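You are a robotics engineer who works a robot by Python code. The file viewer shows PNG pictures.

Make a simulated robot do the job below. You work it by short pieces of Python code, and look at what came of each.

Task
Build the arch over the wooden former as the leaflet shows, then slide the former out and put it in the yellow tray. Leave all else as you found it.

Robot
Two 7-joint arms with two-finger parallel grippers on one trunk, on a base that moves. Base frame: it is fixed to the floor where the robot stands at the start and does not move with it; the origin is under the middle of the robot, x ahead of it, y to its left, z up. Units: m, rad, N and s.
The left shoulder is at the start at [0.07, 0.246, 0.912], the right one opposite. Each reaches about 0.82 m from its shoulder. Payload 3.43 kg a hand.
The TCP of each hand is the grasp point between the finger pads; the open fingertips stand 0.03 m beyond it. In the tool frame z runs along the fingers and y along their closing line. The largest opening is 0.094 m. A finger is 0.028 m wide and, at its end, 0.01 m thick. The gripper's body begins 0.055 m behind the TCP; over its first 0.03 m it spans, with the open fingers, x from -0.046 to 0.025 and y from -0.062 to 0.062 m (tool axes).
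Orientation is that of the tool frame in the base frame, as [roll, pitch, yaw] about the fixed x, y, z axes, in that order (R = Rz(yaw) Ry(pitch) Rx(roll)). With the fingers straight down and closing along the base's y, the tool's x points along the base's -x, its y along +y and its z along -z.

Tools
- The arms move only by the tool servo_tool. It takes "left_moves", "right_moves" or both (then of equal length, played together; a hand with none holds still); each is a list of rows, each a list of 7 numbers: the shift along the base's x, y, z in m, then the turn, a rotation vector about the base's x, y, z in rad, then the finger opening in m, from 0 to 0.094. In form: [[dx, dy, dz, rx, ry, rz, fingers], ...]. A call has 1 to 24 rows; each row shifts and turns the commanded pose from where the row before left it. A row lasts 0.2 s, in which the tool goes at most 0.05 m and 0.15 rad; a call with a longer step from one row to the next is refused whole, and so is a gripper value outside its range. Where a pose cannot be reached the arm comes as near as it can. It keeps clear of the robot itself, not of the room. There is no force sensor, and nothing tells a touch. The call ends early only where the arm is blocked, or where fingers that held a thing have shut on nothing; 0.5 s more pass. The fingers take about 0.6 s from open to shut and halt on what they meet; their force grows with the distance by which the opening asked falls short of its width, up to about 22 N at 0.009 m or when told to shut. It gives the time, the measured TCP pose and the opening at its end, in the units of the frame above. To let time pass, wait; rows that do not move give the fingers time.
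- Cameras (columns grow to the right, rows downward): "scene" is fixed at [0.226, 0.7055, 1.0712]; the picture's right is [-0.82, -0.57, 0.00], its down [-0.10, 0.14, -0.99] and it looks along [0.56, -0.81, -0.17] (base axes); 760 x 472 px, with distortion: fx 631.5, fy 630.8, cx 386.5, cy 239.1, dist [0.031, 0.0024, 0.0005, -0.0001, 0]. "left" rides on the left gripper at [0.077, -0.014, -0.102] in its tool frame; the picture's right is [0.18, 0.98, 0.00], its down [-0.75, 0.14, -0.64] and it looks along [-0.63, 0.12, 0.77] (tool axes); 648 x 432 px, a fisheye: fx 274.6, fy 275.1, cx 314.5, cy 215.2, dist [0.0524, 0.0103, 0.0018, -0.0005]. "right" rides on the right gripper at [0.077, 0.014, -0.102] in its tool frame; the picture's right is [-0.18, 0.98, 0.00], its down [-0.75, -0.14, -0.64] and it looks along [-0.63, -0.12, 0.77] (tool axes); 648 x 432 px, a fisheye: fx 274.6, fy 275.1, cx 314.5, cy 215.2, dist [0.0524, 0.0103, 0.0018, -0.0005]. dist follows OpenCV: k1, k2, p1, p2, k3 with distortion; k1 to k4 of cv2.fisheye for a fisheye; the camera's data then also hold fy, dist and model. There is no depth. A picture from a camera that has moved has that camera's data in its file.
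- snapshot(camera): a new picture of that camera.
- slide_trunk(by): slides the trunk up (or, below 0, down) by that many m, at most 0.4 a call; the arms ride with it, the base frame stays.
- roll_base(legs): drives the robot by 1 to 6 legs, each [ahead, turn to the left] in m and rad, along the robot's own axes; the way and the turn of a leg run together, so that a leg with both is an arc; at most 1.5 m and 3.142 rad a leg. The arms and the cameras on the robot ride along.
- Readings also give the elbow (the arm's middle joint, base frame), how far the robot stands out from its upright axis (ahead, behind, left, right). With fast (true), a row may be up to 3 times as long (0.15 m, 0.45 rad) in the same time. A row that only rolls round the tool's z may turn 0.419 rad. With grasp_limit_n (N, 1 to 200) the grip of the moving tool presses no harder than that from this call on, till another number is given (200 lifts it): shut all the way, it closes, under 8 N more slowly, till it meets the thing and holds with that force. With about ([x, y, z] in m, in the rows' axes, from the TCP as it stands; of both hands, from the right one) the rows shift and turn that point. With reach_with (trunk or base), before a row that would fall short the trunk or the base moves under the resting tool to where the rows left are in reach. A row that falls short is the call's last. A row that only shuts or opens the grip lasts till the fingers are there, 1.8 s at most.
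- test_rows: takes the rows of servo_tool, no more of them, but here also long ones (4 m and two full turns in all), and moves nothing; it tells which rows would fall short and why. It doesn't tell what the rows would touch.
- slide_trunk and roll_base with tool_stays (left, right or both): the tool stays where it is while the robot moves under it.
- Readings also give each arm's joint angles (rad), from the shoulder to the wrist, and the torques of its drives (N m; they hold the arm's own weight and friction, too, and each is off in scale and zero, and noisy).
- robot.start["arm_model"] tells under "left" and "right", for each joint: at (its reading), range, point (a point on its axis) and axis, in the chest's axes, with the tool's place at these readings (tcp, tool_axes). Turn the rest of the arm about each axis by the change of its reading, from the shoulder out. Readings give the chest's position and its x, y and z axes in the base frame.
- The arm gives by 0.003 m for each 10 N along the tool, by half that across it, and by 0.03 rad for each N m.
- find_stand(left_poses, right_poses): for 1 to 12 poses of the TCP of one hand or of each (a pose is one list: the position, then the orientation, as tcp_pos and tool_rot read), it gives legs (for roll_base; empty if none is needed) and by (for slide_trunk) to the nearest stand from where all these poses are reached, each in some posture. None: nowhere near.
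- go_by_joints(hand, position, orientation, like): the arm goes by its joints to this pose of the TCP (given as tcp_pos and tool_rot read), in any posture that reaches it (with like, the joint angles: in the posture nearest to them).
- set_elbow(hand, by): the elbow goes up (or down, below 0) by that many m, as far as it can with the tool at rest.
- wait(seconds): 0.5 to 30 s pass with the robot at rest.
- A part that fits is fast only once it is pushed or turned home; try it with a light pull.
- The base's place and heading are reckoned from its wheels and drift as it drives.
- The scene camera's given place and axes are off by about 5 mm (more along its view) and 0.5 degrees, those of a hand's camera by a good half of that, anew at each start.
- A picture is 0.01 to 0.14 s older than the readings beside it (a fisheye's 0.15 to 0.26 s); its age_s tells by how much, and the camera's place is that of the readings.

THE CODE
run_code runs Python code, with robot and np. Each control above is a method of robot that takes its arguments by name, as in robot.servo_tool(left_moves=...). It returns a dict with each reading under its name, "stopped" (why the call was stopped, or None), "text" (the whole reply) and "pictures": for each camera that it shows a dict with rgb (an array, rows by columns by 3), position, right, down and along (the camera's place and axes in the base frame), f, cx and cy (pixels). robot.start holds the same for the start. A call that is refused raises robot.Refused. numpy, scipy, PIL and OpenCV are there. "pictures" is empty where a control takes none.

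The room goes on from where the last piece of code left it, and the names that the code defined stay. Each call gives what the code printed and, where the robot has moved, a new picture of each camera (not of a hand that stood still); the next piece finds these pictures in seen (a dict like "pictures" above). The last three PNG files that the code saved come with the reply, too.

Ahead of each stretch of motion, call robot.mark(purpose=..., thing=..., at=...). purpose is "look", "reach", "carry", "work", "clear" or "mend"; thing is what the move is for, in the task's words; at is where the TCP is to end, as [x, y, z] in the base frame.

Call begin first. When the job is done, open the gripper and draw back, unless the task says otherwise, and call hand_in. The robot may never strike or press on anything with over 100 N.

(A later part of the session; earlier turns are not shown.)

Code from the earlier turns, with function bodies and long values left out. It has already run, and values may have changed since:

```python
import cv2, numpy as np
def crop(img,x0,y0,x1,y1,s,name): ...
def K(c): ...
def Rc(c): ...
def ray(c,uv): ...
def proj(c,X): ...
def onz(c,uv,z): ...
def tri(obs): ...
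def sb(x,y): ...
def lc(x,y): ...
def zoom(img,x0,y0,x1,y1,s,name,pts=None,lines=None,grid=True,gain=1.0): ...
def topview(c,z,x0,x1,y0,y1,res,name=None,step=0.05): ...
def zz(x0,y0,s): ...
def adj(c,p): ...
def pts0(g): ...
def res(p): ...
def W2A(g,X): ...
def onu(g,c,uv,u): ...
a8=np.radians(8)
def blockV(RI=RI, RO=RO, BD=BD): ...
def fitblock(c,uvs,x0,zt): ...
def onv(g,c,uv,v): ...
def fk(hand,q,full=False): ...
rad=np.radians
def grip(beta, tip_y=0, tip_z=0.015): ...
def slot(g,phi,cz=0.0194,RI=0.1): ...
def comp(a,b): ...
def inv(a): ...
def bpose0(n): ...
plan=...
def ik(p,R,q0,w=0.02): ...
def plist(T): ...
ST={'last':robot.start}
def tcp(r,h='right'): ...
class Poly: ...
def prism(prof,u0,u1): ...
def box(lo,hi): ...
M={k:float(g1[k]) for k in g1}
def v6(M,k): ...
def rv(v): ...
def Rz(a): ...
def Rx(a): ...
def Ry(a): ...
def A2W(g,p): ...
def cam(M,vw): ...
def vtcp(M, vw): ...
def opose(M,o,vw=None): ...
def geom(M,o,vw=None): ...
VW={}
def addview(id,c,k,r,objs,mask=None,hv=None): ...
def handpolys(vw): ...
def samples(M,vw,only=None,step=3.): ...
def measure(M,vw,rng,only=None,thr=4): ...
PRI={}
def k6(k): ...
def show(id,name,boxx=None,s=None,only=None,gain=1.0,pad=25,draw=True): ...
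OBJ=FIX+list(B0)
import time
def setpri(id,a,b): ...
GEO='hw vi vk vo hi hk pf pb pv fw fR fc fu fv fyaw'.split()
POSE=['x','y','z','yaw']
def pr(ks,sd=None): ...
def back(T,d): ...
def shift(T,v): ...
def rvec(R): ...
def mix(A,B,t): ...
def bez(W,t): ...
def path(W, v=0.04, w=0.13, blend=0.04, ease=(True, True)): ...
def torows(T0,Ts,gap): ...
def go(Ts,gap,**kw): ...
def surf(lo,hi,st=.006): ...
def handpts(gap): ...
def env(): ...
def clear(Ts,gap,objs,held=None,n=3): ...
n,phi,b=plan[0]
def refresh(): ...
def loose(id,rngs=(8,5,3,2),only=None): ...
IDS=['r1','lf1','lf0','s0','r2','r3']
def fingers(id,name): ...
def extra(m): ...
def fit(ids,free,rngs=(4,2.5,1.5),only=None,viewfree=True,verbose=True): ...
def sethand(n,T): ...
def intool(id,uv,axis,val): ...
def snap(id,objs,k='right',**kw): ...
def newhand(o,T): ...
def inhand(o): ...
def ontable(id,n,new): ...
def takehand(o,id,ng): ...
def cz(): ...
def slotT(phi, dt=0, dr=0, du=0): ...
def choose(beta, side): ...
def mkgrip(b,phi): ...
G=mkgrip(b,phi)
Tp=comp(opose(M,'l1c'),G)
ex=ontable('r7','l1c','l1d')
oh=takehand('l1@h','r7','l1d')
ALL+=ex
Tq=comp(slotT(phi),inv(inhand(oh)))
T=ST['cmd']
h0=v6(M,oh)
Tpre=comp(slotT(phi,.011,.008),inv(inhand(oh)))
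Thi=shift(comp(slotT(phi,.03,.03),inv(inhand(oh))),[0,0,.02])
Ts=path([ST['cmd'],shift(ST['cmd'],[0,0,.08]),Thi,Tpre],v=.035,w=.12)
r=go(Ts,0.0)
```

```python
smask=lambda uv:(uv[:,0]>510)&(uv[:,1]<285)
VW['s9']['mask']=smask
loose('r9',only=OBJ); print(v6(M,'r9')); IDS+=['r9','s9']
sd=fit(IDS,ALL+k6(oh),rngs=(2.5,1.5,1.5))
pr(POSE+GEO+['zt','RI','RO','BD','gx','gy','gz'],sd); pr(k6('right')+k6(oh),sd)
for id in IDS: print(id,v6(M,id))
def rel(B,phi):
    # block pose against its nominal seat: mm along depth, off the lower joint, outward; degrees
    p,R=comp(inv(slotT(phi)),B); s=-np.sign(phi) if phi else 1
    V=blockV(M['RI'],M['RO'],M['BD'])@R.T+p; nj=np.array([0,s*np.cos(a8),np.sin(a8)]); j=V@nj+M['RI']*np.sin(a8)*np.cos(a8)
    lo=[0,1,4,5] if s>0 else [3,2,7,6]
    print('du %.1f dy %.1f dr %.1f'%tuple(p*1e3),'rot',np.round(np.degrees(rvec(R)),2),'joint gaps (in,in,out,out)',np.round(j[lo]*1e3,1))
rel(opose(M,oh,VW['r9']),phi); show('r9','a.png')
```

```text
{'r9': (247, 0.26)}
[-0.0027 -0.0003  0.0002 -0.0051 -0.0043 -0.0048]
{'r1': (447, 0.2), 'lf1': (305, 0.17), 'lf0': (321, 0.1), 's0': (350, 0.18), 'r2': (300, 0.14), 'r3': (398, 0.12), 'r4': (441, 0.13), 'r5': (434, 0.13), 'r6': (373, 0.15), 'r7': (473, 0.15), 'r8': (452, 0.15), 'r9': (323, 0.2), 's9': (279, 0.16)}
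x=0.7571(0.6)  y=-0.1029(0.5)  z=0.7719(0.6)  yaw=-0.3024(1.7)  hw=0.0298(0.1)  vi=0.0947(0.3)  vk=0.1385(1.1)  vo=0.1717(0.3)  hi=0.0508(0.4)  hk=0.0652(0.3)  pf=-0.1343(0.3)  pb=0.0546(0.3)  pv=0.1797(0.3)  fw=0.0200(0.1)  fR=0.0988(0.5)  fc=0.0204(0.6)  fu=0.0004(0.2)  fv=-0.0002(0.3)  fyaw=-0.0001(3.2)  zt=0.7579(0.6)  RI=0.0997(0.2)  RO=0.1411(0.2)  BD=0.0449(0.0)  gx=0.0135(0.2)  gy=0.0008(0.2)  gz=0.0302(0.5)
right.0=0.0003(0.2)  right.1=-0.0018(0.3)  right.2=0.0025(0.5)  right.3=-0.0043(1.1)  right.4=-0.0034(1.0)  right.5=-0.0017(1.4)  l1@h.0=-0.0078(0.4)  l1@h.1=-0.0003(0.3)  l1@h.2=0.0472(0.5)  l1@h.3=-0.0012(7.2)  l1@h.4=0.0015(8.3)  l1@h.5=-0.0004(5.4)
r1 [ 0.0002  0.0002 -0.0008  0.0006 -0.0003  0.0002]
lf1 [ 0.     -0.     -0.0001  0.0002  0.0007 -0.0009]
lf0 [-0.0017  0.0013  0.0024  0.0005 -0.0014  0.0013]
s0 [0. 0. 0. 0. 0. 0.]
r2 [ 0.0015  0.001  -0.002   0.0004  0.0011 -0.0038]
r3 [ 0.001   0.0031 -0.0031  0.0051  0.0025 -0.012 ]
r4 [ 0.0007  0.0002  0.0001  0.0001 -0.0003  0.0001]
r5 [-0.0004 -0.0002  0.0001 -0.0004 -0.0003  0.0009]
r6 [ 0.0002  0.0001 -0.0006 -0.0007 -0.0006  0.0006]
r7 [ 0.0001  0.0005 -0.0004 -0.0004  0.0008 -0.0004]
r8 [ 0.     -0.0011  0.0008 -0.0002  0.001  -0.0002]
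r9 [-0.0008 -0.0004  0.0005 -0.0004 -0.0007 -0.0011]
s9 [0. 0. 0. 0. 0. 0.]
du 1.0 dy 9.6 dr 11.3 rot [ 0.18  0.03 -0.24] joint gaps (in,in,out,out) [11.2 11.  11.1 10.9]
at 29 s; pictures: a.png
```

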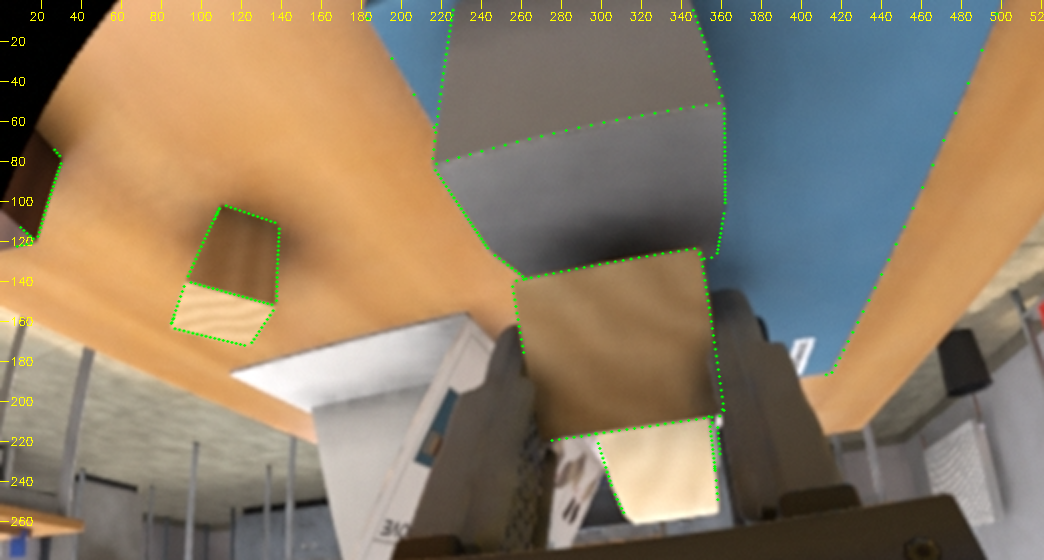

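```python
def relgoal(id,Tgoal):
    Tm=vtcp(M,VW[id]); C=ST['cmd']; return C[0]+Tgoal[0]-Tm[0],Tgoal[1]@Tm[1].T@C[1]
def seat(id,oh,B,fr=(.4,.75,.93,1)):
    Tg=relgoal(id,comp(B,inv(inhand(oh)))); C=ST['cmd']; return go([mix(C,Tg,t) for t in fr],0.0)
print(ST['last']['right_joint torques'])
r=seat('r9',oh,slotT(phi,.0002,0)); print(r['right_joint torques'])
def check(id,oh,phi,scene=True):
    snap(id,OBJ+[oh]); ids=[id]
    if scene: snap('s'+id,OBJ+[oh],'scene',hv=id,mask=smask); ids.append('s'+id)
    loose(id,rngs=(5,3,2),only=OBJ); setpri(id,.001,.002); h0=v6(M,oh)
    fit(ids,k6(oh),rngs=(2.5,1.5)); print('view',v6(M,id),'slip',v6(M,oh)-h0); rel(opose(M,oh,VW[id]),phi)
for i in range(6): PRI['%s.%d'%(oh,i)]=(M['%s.%d'%(oh,i)],.0007 if i<3 else .01)
check('r10',oh,phi); show('r10','a.png'); show('sr10','b.png',[410,220,510,320],draw=False,gain=1.5)
```

```text
[6.01, -1.99, 9.15, 2.16, 0.13, 0.53, -0.08]
t 29.6 rows 4 stop None err mm [-0.2 -0.2  1. ] mrad [ 2.  -1.5 -3.7] gap 0.0445 q [1.96, 1.506, 0.888, 2.3, -1.155, -0.96, -0.374] chest 1.1131
[5.81, -1.27, 8.29, 1.49, 0.16, 0.29, -0.14]
{'r10': (247, 0.18)}
{'r10': (318, 0.21), 'sr10': (268, 0.15)}
view [-0.0002 -0.0005 -0.0013 -0.0006 -0.0001 -0.0019] slip [-0.0003  0.      0.0004  0.0014  0.0025  0.0006]
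du -0.4 dy 0.8 dr -0.0 rot [-0.29 -0.13  0.03] joint gaps (in,in,out,out) [0.8 0.9 1.  1.1]
at 30 s; pictures: scene, right, a.png, b.png
```

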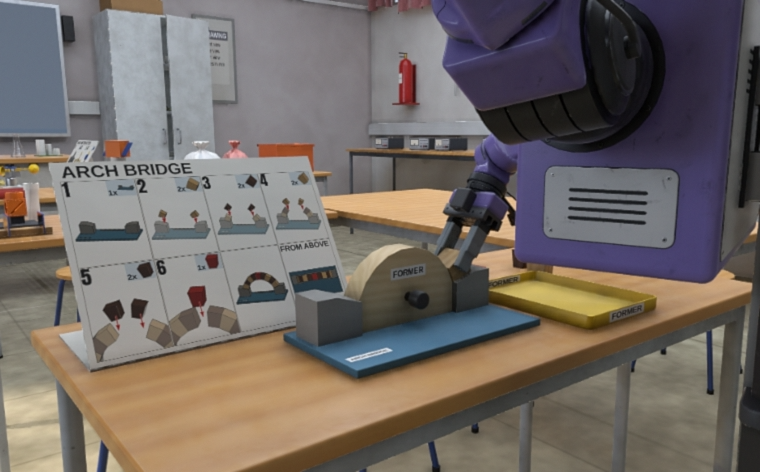

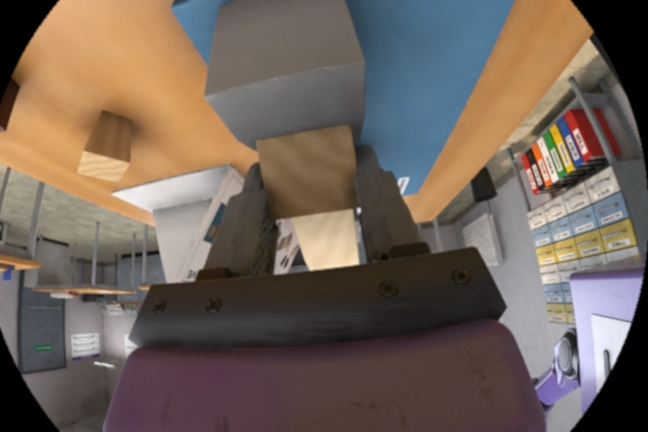

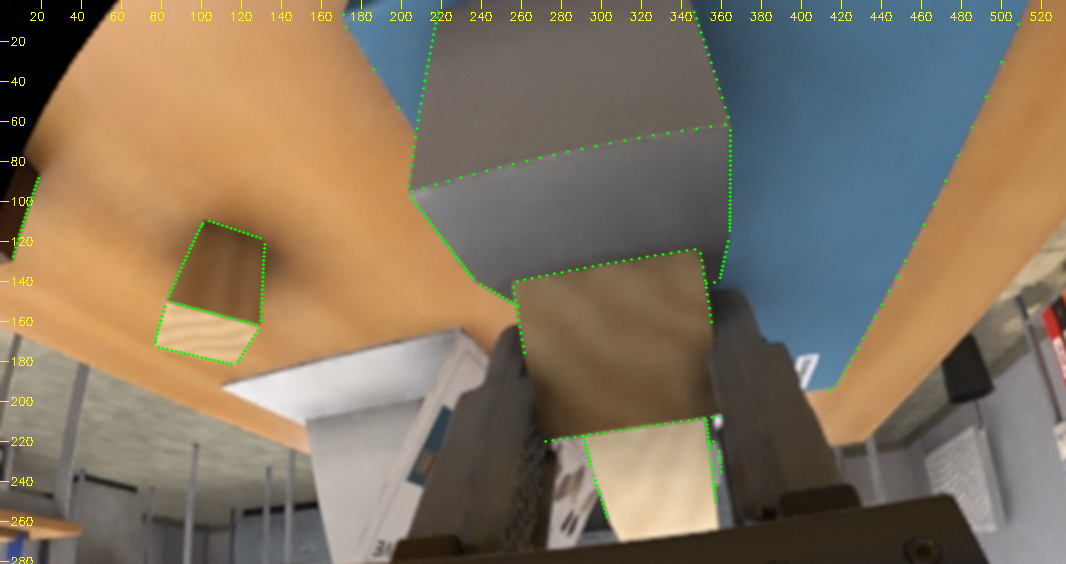

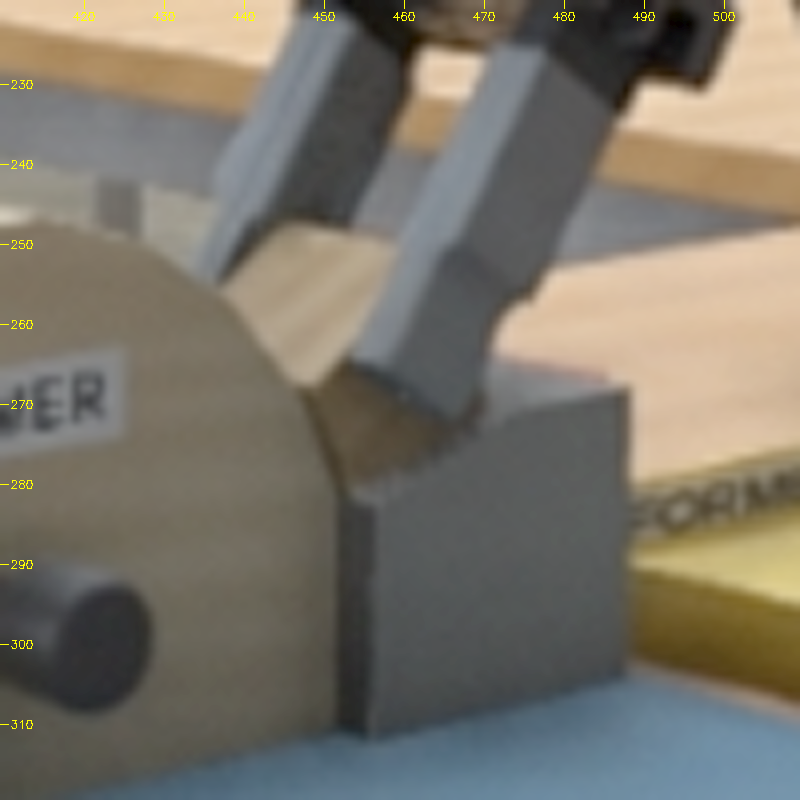

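```python
IDS+=['r10','sr10']
PL={}
def place(n,B,phi):
    o=n+'@a'; p=W2A(M,B[0]); w=rvec(Rz(-M['yaw'])@B[1])
    for i,x in enumerate(np.r_[p,w]): M['%s.%d'%(o,i)]=x; PRI['%s.%d'%(o,i)]=(x,.002 if i<3 else .02)
    OBJ.append(o); PL[o]=phi; return o
def release(n,id,oh,phi,thing,nid,d=.045):
    B=opose(M,oh,VW[id]); T=ST['cmd']
    robot.mark(purpose='clear',thing=thing,at=[float(x) for x in back(T,d)[0]])
    go([T,T,T,back(T,d*.15),back(T,d*.55),back(T,d)],[.048,.054,.062,.062,.062,.062])
    o=place(n,B,phi); survey(nid,[o]); return o
def survey(nid,os):
    snap(nid,OBJ); snap('s'+nid,OBJ,'scene',mask=smask)
    loose(nid,rngs=(5,3,2),only=[x for x in OBJ if x not in os])
    fit([nid,'s'+nid],sum([k6(o) for o in os],[]),rngs=(4,2.5,1.5))
    for o in os: print(o,end=' '); rel(opose(M,o),PL[o])
    IDS.extend([nid,'s'+nid])
release('l1','r10',oh,phi,'first light block','r11'); show('r11','a.png'); show('sr11','b.png',[410,220,510,320],gain=1.5)
```

```text
t 32.2 rows 6 stop None err mm [ 1.  -1.4 -1. ] mrad [ 6.3 -1.1 -4.6] gap 0.0616 q [2.035, 1.637, 0.951, 2.327, -1.021, -1.161, -0.37] chest 1.113
{'r11': (295, 0.19)}
{'r11': (382, 0.2), 'sr11': (290, 0.16)}
l1@a du -0.7 dy 0.2 dr 0.5 rot [ 0.25 -0.07  0.15] joint gaps (in,in,out,out) [ 0.2  0.3 -0.   0.1]
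at 32 s; pictures: scene, right, a.png, b.png
```

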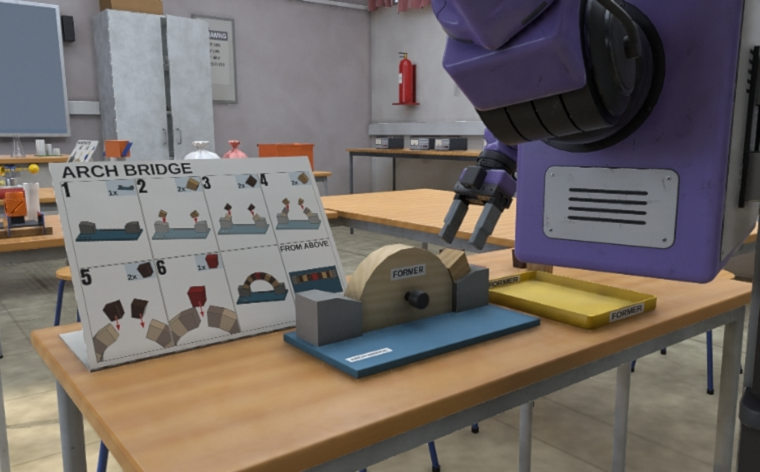

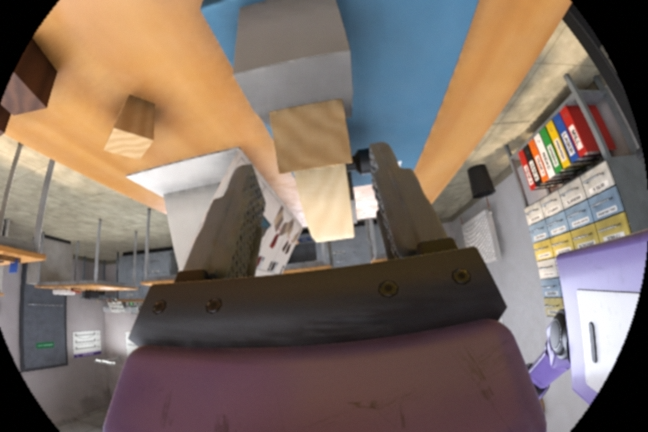

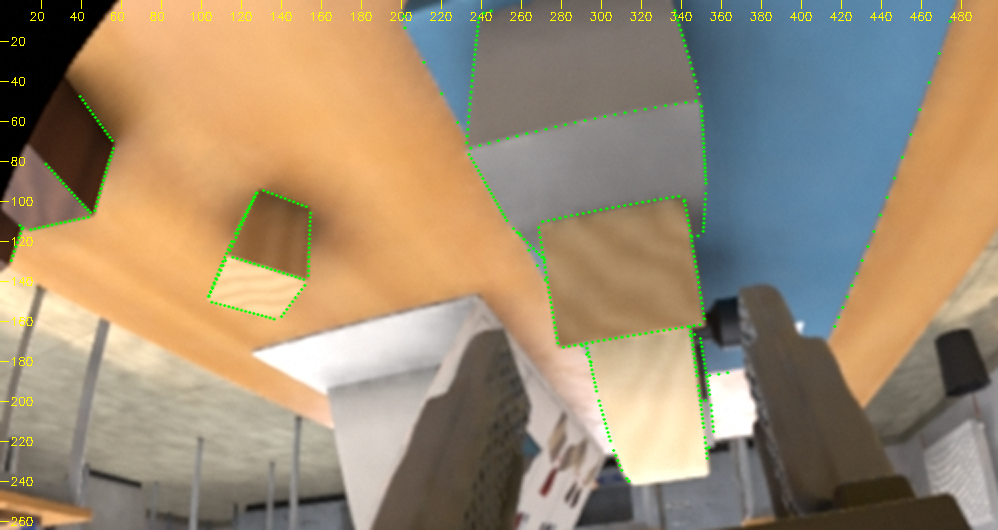

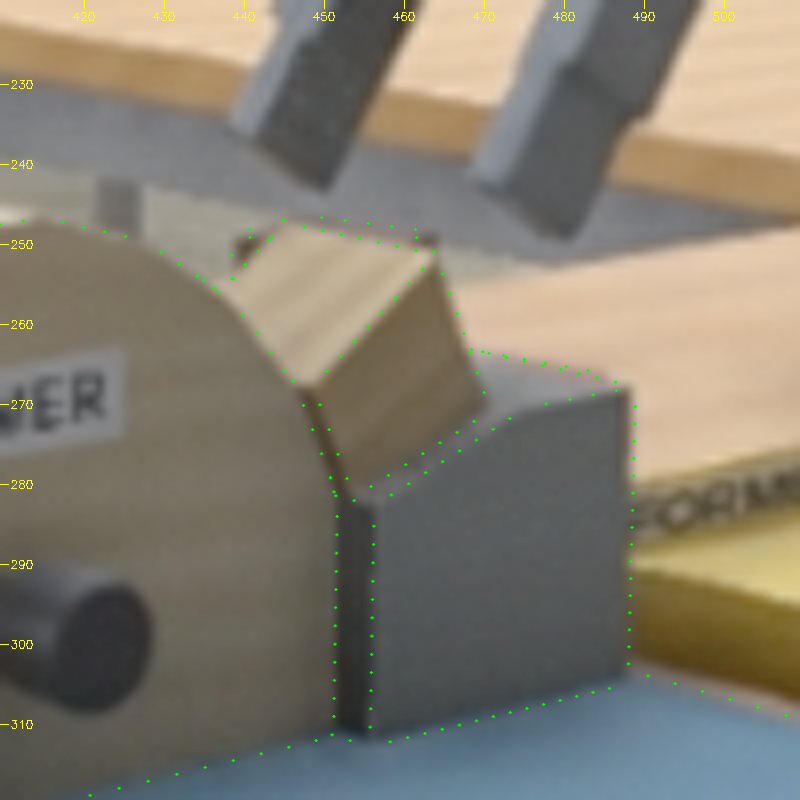

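```python
def reach(i,thing,via=(),gap=.062,dry=False):
    global n,phi,b,G,Tp
    n,phi,b=plan[i]; G=mkgrip(b,phi); Tp=comp(opose(M,n),G)
    Ts=path([ST['cmd'],*via,back(Tp,.075),Tp],v=.035,w=.12,blend=.035)
    Ts=Ts[:-1]+[mix(Ts[-2],Ts[-1],.7),Ts[-1]]
    c=clear(Ts,gap,OBJ,n=5); t=robot.test_rows(right_moves=torows(ST['cmd'],Ts[:24],gap))['text']; print(len(Ts),c,t)
    if dry: return
    assert c[0][1]>3.5 and t.startswith('every')
    robot.mark(purpose='reach',thing=thing,at=[float(x) for x in Tp[0]])
    go(Ts,gap); id='p'+n; snap(id,OBJ); loose(id,rngs=(5,3,2)); IDS.append(id)
    p,R=comp(inv(vtcp(M,VW[id])),opose(M,n)); e=p-inv(G)[0]; print('view',v6(M,id),'block off plan (tool mm)',np.round(e*1e3,1),np.degrees(rvec(R@G[1])))
    return np.abs(e).max()
def shut():
    global oh
    r=go([ST['cmd']],0.0); OBJ.remove(n); id='g'+n; ex=ontable(id,n,n+'g'); snap(id,OBJ+[n+'g']); loose(id,rngs=(5,3,2),only=OBJ); fit([id],ex,rngs=(5,3,2,1.5),viewfree=False)
    oh=takehand(n+'@h',id,n+'g'); print(inv(G)[0]); IDS.append(id); ALL.extend(ex); return r['right_finger_gap']
e=reach(1,'second light block')
if e<.0025: shut(); show('g'+n,'a.png')
else: show('p'+n,'a.png')
```

```text
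13 [('l2', 8.5), ('table', 11.0), ('l1@a', 15.0), ('d2', 15.9), ('d1', 20.1)] every row is in reach
t 35.3 rows 13 stop None err mm [ 0.2 -1.  -0.4] mrad [-1.  -0.8  0. ] gap 0.0616 q [1.801, 1.271, 0.82, 1.44, -0.77, -0.63, -0.63] chest 1.113
{'pl2': (574, 0.27)}
view [-0.0008 -0.0021 -0.002   0.004  -0.0004  0.0008] block off plan (tool mm) [-2.3  1.4  0.3] [-0.1132  0.2037  0.0966]
t 36.3 rows 1 stop None err mm [ 0.4 -1.1  0.1] mrad [-1.  -0.8  0. ] gap 0.0447 q [1.803, 1.271, 0.82, 1.438, -0.77, -0.634, -0.628] chest 1.113
{'gl2': (471, 0.24)}
{'gl2': (527, 0.24)}
in hand [ 0.0055 -0.0007  0.0481] [0.564  0.1622 1.0613]
[0.0101 0.     0.0461]
at 36 s; pictures: scene, right, a.png
```

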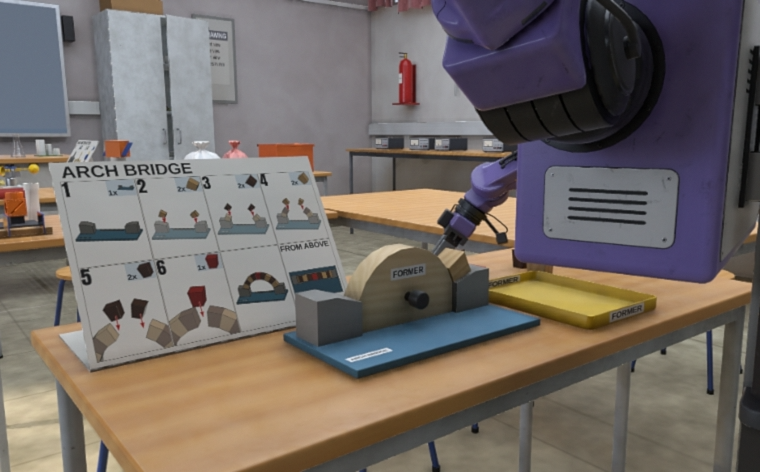

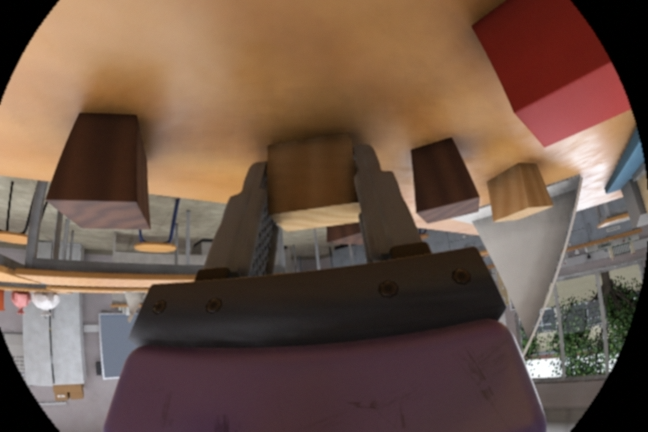

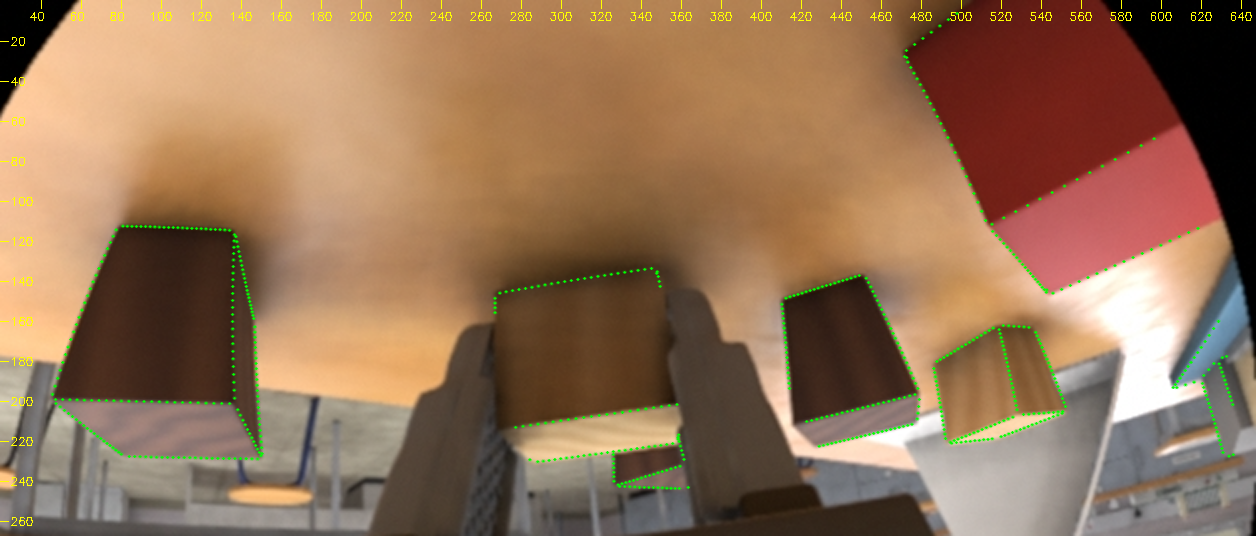

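```python
def gfit():
    used=set(o for id in IDS for o in VW[id]['objs']); t0=time.time()
    fr=list(dict.fromkeys(ALL+sum([k6(o) for o in used if '@' in o],[])))
    sd=fit(IDS,fr,rngs=(2,1.5)); pr(POSE+GEO+['zt','RI','RO','BD','gx','gy','gz'],sd); pr(k6('right'),sd); print(time.time()-t0); return sd
sd=gfit()
for id in IDS:
    if VW[id]['k']=='right': print(id,v6(M,id))
oh=takehand(n+'@h','g'+n,n+'g'); print(comp(inv(opose(M,n)),opose(M,n+'g'))[0],M['l2g.a']-M['l2.a']); pr(['l2g.x','l2g.y','l2g.a'],sd)
show('pl2','a.png',[220,110,420,260],gain=1.8); show('gl2','b.png',[220,110,420,260],gain=1.8)
```

```text
{'r1': (446, 0.2), 'lf1': (308, 0.17), 'lf0': (323, 0.11), 's0': (355, 0.19), 'r2': (300, 0.16), 'r3': (399, 0.13), 'r4': (439, 0.14), 'r5': (438, 0.14), 'r6': (373, 0.16), 'r7': (480, 0.15), 'r8': (456, 0.16), 'r9': (322, 0.22), 's9': (284, 0.16), 'r10': (316, 0.2), 'sr10': (276, 0.15), 'r11': (387, 0.18), 'sr11': (297, 0.16), 'pl2': (566, 0.19), 'gl2': (526, 0.18)}
x=0.7571(0.4)  y=-0.1031(0.4)  z=0.7724(0.4)  yaw=-0.3001(1.2)  hw=0.0299(0.1)  vi=0.0949(0.3)  vk=0.1384(0.8)  vo=0.1718(0.3)  hi=0.0510(0.3)  hk=0.0653(0.2)  pf=-0.1345(0.3)  pb=0.0548(0.2)  pv=0.1800(0.3)  fw=0.0200(0.1)  fR=0.0988(0.4)  fc=0.0206(0.5)  fu=0.0003(0.2)  fv=-0.0002(0.3)  fyaw=-0.0018(2.7)  zt=0.7591(0.4)  RI=0.0994(0.2)  RO=0.1409(0.2)  BD=0.0449(0.0)  gx=0.0136(0.2)  gy=0.0010(0.2)  gz=0.0300(0.5)
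right.0=-0.0002(0.2)  right.1=-0.0020(0.3)  right.2=0.0011(0.3)  right.3=-0.0023(0.8)  right.4=-0.0050(0.8)  right.5=-0.0005(0.8)
1.552886724472046
r1 [ 0.0001  0.0002 -0.0007  0.0005  0.      0.0001]
r2 [ 0.0016  0.001  -0.0013 -0.0003  0.0028 -0.0031]
r3 [ 0.0008  0.0032 -0.0031  0.0045  0.0027 -0.0121]
r4 [ 0.0005  0.0003  0.0001 -0.0002  0.0001  0.0001]
r5 [-0.0006 -0.0001  0.0001 -0.0007  0.0002  0.0009]
r6 [-0.      0.0001 -0.0006 -0.0007 -0.0002  0.0006]
r7 [-0.0001  0.0006 -0.0004 -0.0006  0.0012 -0.0004]
r8 [-0.0002 -0.001   0.0008 -0.0005  0.0014 -0.0002]
r9 [-0.0009 -0.      0.0011  0.0001 -0.0016 -0.0003]
r10 [-0.0002  0.     -0.0007 -0.0006 -0.001  -0.0008]
r11 [ 0.0008  0.0001  0.0001 -0.     -0.0007  0.0001]
pl2 [-0.0002 -0.0005 -0.0006  0.001   0.0004 -0.    ]
gl2 [-0.0005 -0.0002 -0.0002  0.0002  0.0005  0.0004]
in hand [ 0.0065 -0.0009  0.0469] [0.5932 0.0104 1.0184]
[0.0025 0.0032 0.    ] -0.02238939721655786
l2g.x=0.9138(0.5)  l2g.y=-0.4495(0.4)  l2g.a=-1.0498(19.6)
at 36 s; pictures: a.png, b.png
```

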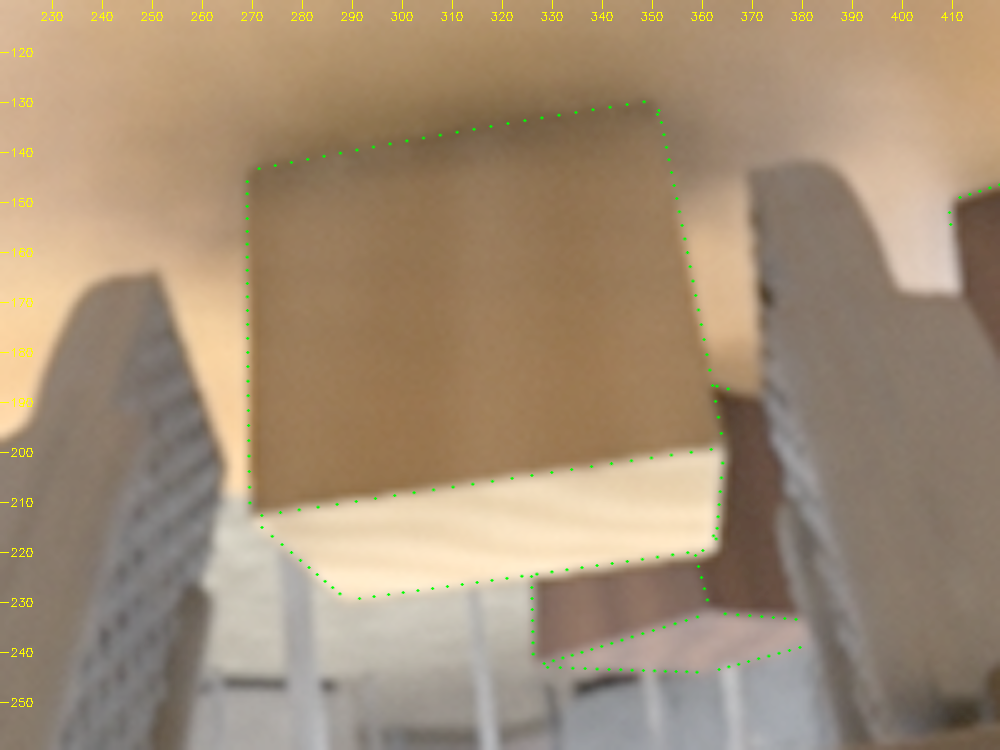

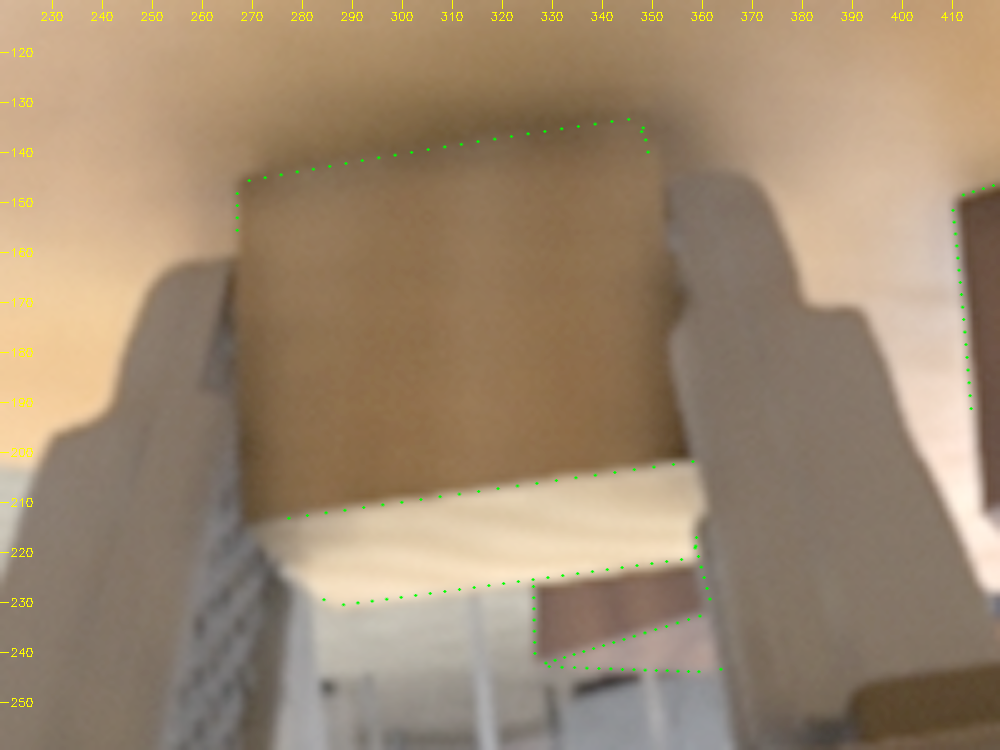

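```python
def handpolys(vw):
    g=vw['gap']/2+.001; p,R=vw['T']
    bs=[box((-.014,s*g,-.06),(.014,s*(g+.016),.008)) for s in(1,-1)]+[box((-.014,s*g,0),(.014,s*(g+.01),.03)) for s in(1,-1)]+[box((-.016,s*g,-.075),(.016,s*(g+.018),-.044)) for s in(1,-1)]+[box((-.03,-.055,-.11),(.025,.055,-.055)),box((-.04,-.04,-.24),(.04,.04,-.11))]
    bs+=[box((t*.009,s*(g-.003),-.045),(t*.014,s*g,.006)) for s in(1,-1) for t in(1,-1)]
    return [Poly(b@R.T+p) for b in bs]
def takehand(o,id,ng):
    p,R=comp(inv(vtcp(M,VW[id])),opose(M,ng)); newhand(o,(p,G[1].T))
    for i,s in enumerate((.002,.0005,.002,.003,.02,.003)): PRI['%s.%d'%(o,i)]=(M['%s.%d'%(o,i)] if i!=1 else 0,s)
    VW[id]['objs']=[x for x in VW[id]['objs'] if x not in(ng,o)]+[o]
    sd=fit([id],k6(o),rngs=(3,2,1.5),viewfree=False); pr(k6(o),sd)
    B=opose(M,o,VW[id]); print('bottom corners above table',np.round((geom(M,o,VW[id])[0][:4,2]-M['zt'])*1e3,1)); return o
oh=takehand(n+'@h','g'+n,n+'g')
def carry(thing,via,dt=.011,dr=.008,lift=.09,hi=(.03,.03,.015),dry=False):
    Hh=inv(inhand(oh)); Tq=comp(slotT(phi),Hh); Tpre=comp(slotT(phi,dt,dr),Hh); Thi=shift(comp(slotT(phi,hi[0],hi[1]),Hh),[0,0,hi[2]])
    T=ST['cmd']; T1=shift(T,[0,0,.004]); Tl=shift(T,[0,0,lift])
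    W=[T1,Tl]+[(A2W(M,p),mix(Tl,Thi,t)[1]) for p,t in via]+[Thi,Tpre]
    Ts=[T1]+path(W,v=.038,w=.125,blend=.05)
    c=clear(Ts[2:],.045,OBJ,inhand(oh),5); t=robot.test_rows(right_moves=torows(T,Ts[:24],0))['text']; print(len(Ts),c,t,W2A(M,Thi[0]))
    if dry: return
    assert c[0][1]>2 and t.startswith('every')
    robot.mark(purpose='carry',thing=thing,at=[float(x) for x in Tq[0]]); go(Ts,0.0); print(ST['last']['right_joint torques'])
    check('c'+n,oh,phi); IDS.extend(['c'+n,'sc'+n])
carry('second light block',[((.03,0.0,.215),.7)],hi=(.04,.03,.04),dry=True)
show('gl2','b.png',[220,110,420,260],gain=1.8)
```

```text
{'gl2': (531, 0.18)}
l2@h.0=0.0074(0.6)  l2@h.1=-0.0002(0.2)  l2@h.2=0.0456(0.7)  l2@h.3=-0.0006(2.9)  l2@h.4=-0.0079(4.5)  l2@h.5=0.0007(2.8)
bottom corners above table [0.5 0.6 0.8 0.7]
20 [('former', 10.7), ('aL', 12.1), ('d2', 23.1), ('d3', 32.1), ('d1', 43.0)] every row is in reach [-0.0002  0.1324  0.1909]
at 36 s; pictures: scene, b.png
```

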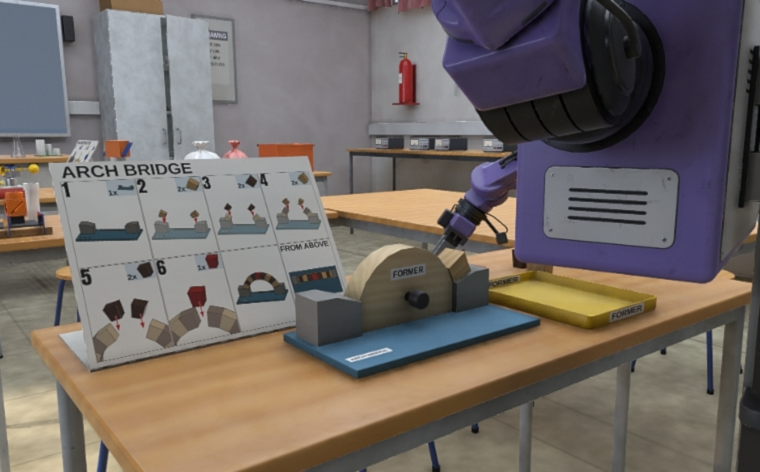

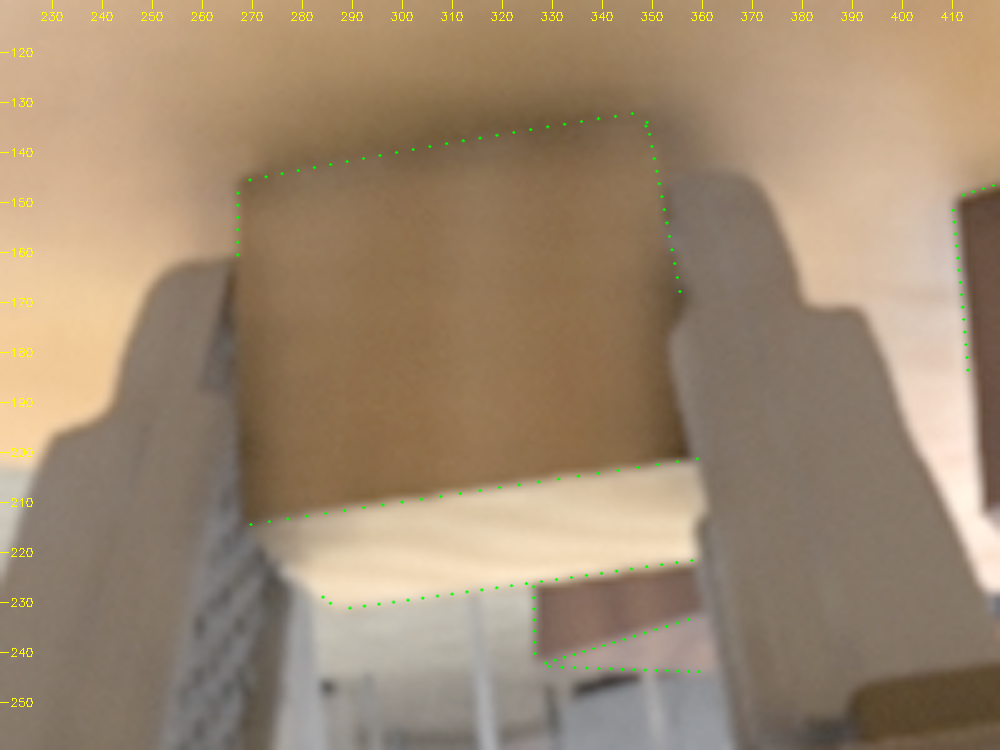

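```python
carry('second light block',[((.03,0.0,.21),.7)],hi=(.04,.03,.035))
show('c'+n,'a.png'); show('sc'+n,'b.png',[290,220,400,330],gain=1.5)
```

```text
20 [('former', 10.7), ('aL', 12.1), ('d2', 23.2), ('d3', 32.1), ('d1', 43.0)] every row is in reach [-0.0002  0.1324  0.1859]
t 40.8 rows 20 stop None err mm [-0.9 -1.8  1.4] mrad [3.6 1.5 2.7] gap 0.0446 q [1.939, -0.223, 0.89, 1.192, -0.332, -1.927, 0.473] chest 1.1123
[13.15, 4.45, 6.09, -4.08, -0.31, -0.6, -0.15]
{'cl2': (149, 0.14)}
{'cl2': (244, 0.17), 'scl2': (302, 0.17)}
view [ 0.0006  0.0014 -0.0005  0.0002 -0.001   0.0004] slip [ 0.0011  0.0001 -0.0012  0.0002  0.0104  0.0002]
du -0.8 dy -14.5 dr 10.6 rot [-0.4  -0.17  0.24] joint gaps (in,in,out,out) [15.9 15.7 15.6 15.4]
at 41 s; pictures: scene, right, a.png, b.png
```

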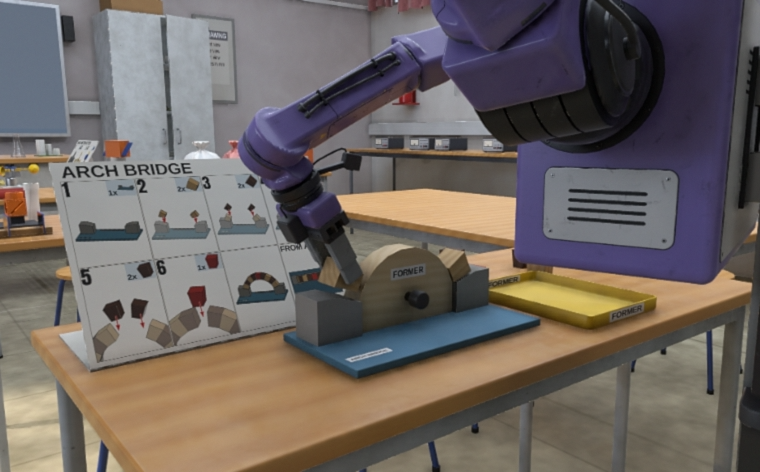

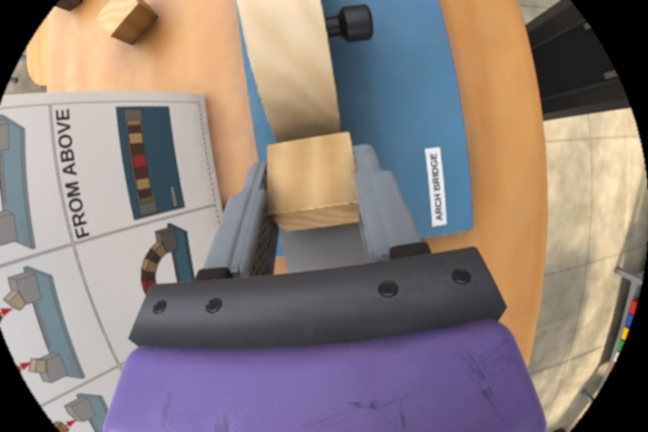

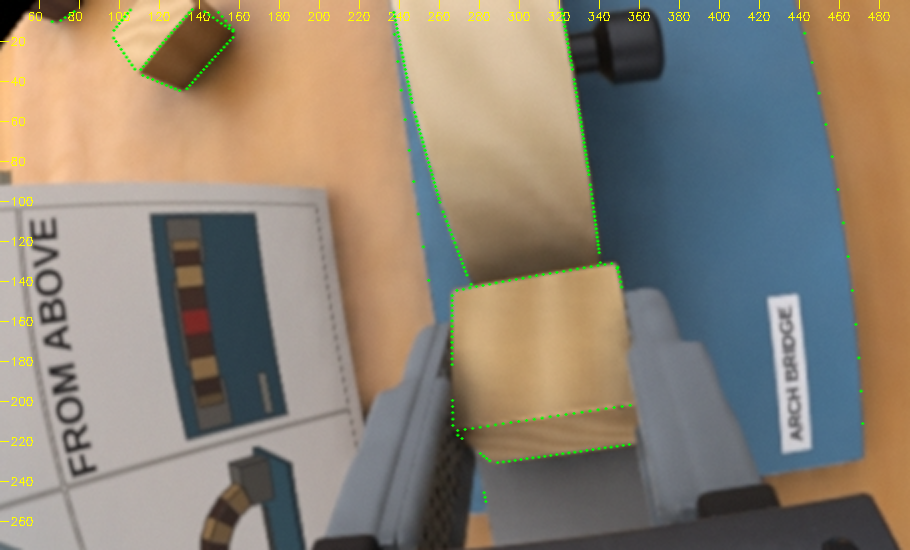

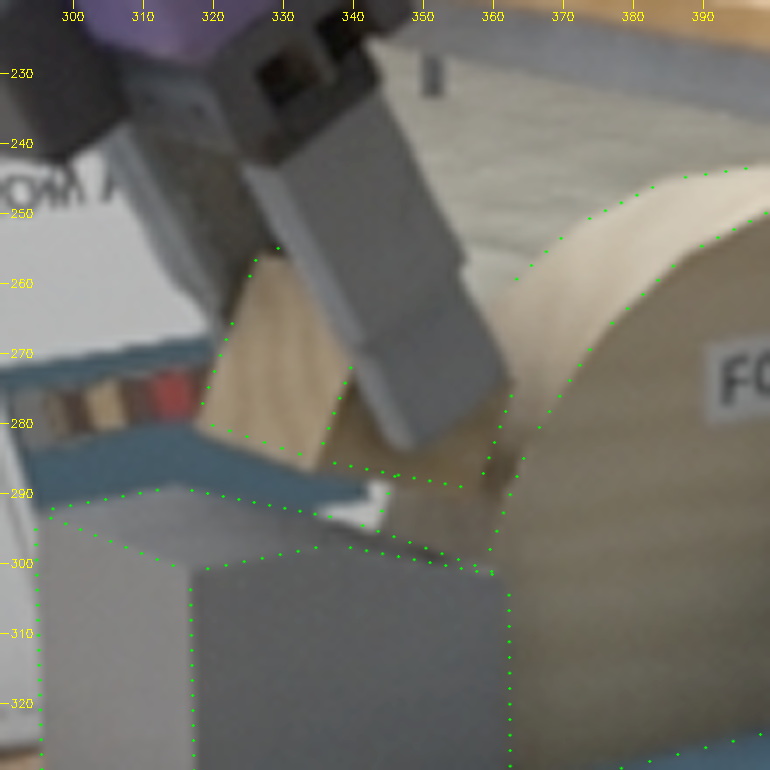

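```python
def ungrip(): v=VW['g'+n]; v['objs']=[x if x!=oh else n+'g' for x in v['objs']]
ungrip(); sd=gfit(); pr(k6(oh),sd); print(v6(M,'c'+n)); rel(opose(M,oh,VW['c'+n]),phi)
def lockhand():
    for i,s in enumerate((.0007,.0004,.0007,.003,.01,.003)): PRI['%s.%d'%(oh,i)]=(M['%s.%d'%(oh,i)],s)
lockhand(); r=seat('c'+n,oh,slotT(phi,.0001,-.0001)); print(r['right_joint torques'])
check('e'+n,oh,phi); show('e'+n,'a.png'); show('se'+n,'b.png',[300,240,390,320],gain=1.5)
```

```text
{'r1': (450, 0.2), 'lf1': (308, 0.18), 'lf0': (310, 0.1), 's0': (355, 0.2), 'r2': (297, 0.16), 'r3': (397, 0.13), 'r4': (435, 0.14), 'r5': (436, 0.14), 'r6': (373, 0.17), 'r7': (479, 0.15), 'r8': (459, 0.16), 'r9': (310, 0.21), 's9': (284, 0.16), 'r10': (311, 0.19), 'sr10': (275, 0.15), 'r11': (387, 0.19), 'sr11': (298, 0.16), 'pl2': (563, 0.19), 'gl2': (516, 0.17), 'cl2': (246, 0.15), 'scl2': (306, 0.17)}
x=0.7571(0.4)  y=-0.1033(0.4)  z=0.7724(0.4)  yaw=-0.3002(1.1)  hw=0.0298(0.1)  vi=0.0948(0.3)  vk=0.1383(0.8)  vo=0.1717(0.3)  hi=0.0510(0.3)  hk=0.0653(0.2)  pf=-0.1345(0.3)  pb=0.0548(0.2)  pv=0.1800(0.3)  fw=0.0200(0.1)  fR=0.0987(0.4)  fc=0.0206(0.4)  fu=0.0002(0.1)  fv=-0.0002(0.2)  fyaw=-0.0011(1.9)  zt=0.7591(0.4)  RI=0.0994(0.2)  RO=0.1409(0.2)  BD=0.0449(0.0)  gx=0.0136(0.2)  gy=0.0010(0.2)  gz=0.0300(0.5)
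right.0=-0.0001(0.2)  right.1=-0.0020(0.3)  right.2=0.0011(0.3)  right.3=-0.0024(0.7)  right.4=-0.0051(0.8)  right.5=-0.0004(0.8)
1.7734181880950928
l2@h.0=0.0085(0.3)  l2@h.1=-0.0000(0.2)  l2@h.2=0.0444(0.5)  l2@h.3=-0.0005(2.8)  l2@h.4=0.0025(4.4)  l2@h.5=0.0010(2.8)
[ 0.0007  0.0011 -0.0004  0.0002 -0.0007  0.0005]
du -0.9 dy -14.3 dr 10.5 rot [-0.41 -0.18  0.22] joint gaps (in,in,out,out) [15.7 15.5 15.4 15.2]
t 41.9 rows 4 stop None err mm [ 0.3 -1.2  2.5] mrad [ 1.3  1.4 -0.2] gap 0.0446 q [1.897, -0.211, 0.892, 1.192, -0.38, -1.902, 0.48] chest 1.1128
[10.46, 2.72, 4.79, -3.14, -0.1, 0.21, -0.05]
{'el2': (138, 0.12)}
{'el2': (236, 0.12), 'sel2': (300, 0.16)}
view [0.0005 0.0002 0.0009 0.0006 0.0005 0.001 ] slip [-0.     -0.0001 -0.0001 -0.0006  0.0006  0.0007]
du 1.1 dy -0.6 dr 0.6 rot [-0.18  0.2  -0.22] joint gaps (in,in,out,out) [0.6 0.7 0.5 0.6]
at 42 s; pictures: scene, right, a.png, b.png
```

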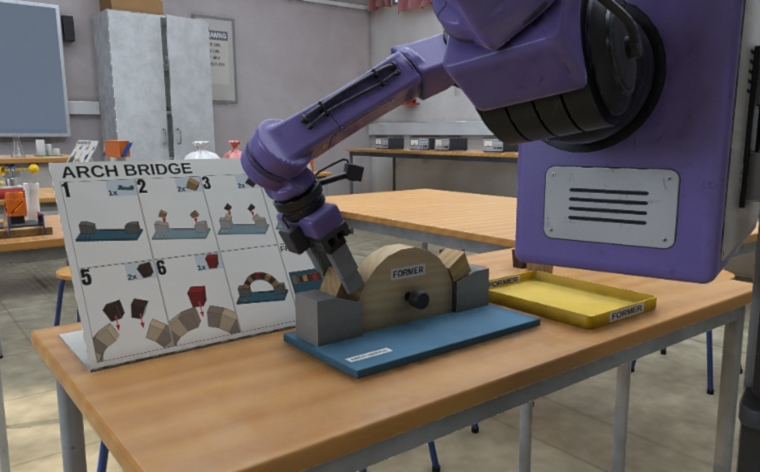

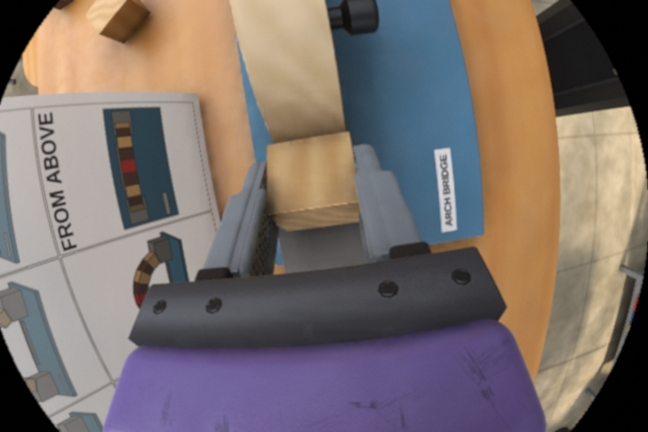

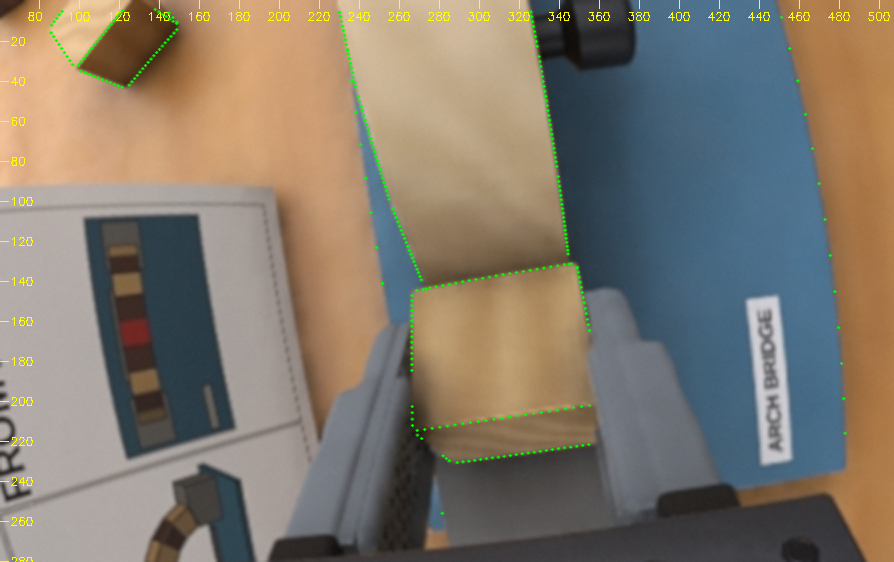

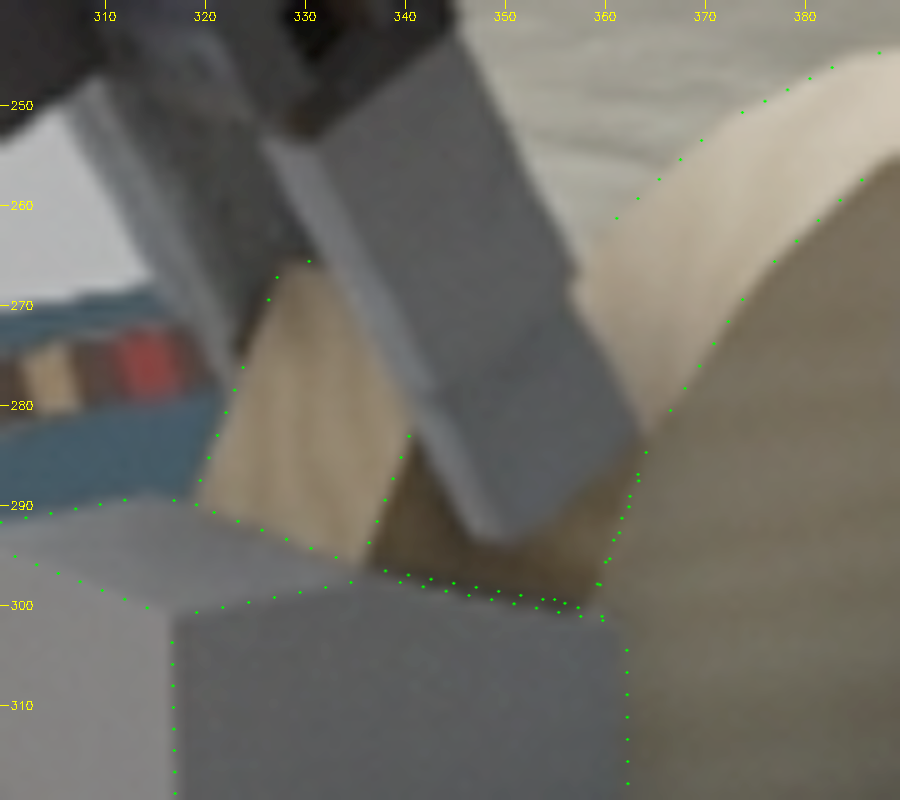

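```python
IDS+=['e'+n,'se'+n]
release(n,'e'+n,oh,phi,'second light block','f'+n,d=.05); show('f'+n,'a.png'); show('sf'+n,'b.png',[300,240,390,320],gain=1.5)
reach(2,'',via=[(A2W(M,(.04,0.0,.21)),mix(ST['cmd'],comp(opose(M,'d1'),mkgrip(25,-48)),.25)[1])],dry=True); print(W2A(M,ST['cmd'][0]),W2A(M,back(Tp,.075)[0]))
```

```text
t 43.7 rows 6 stop None err mm [-0.8 -0.1  1. ] mrad [-0.7  5.  -1.8] gap 0.0625 q [1.951, -0.279, 0.908, 1.08, -0.244, -2.023, 0.489] chest 1.1127
{'fl2': (202, 0.15)}
{'fl2': (308, 0.2), 'sfl2': (313, 0.16)}
l2@a du 1.4 dy -1.0 dr 0.3 rot [-0.67  0.28 -0.37] joint gaps (in,in,out,out) [0.9 1.2 0.4 0.7]
22 [('d1', 8.5), ('l2@a', 11.3), ('table', 12.6), ('former', 40.5), ('leaflet', 45.3)] every row is in reach
[0.0007 0.1426 0.1402] [ 0.2717 -0.3402  0.1003]
at 44 s; pictures: scene, right, a.png, b.png
```

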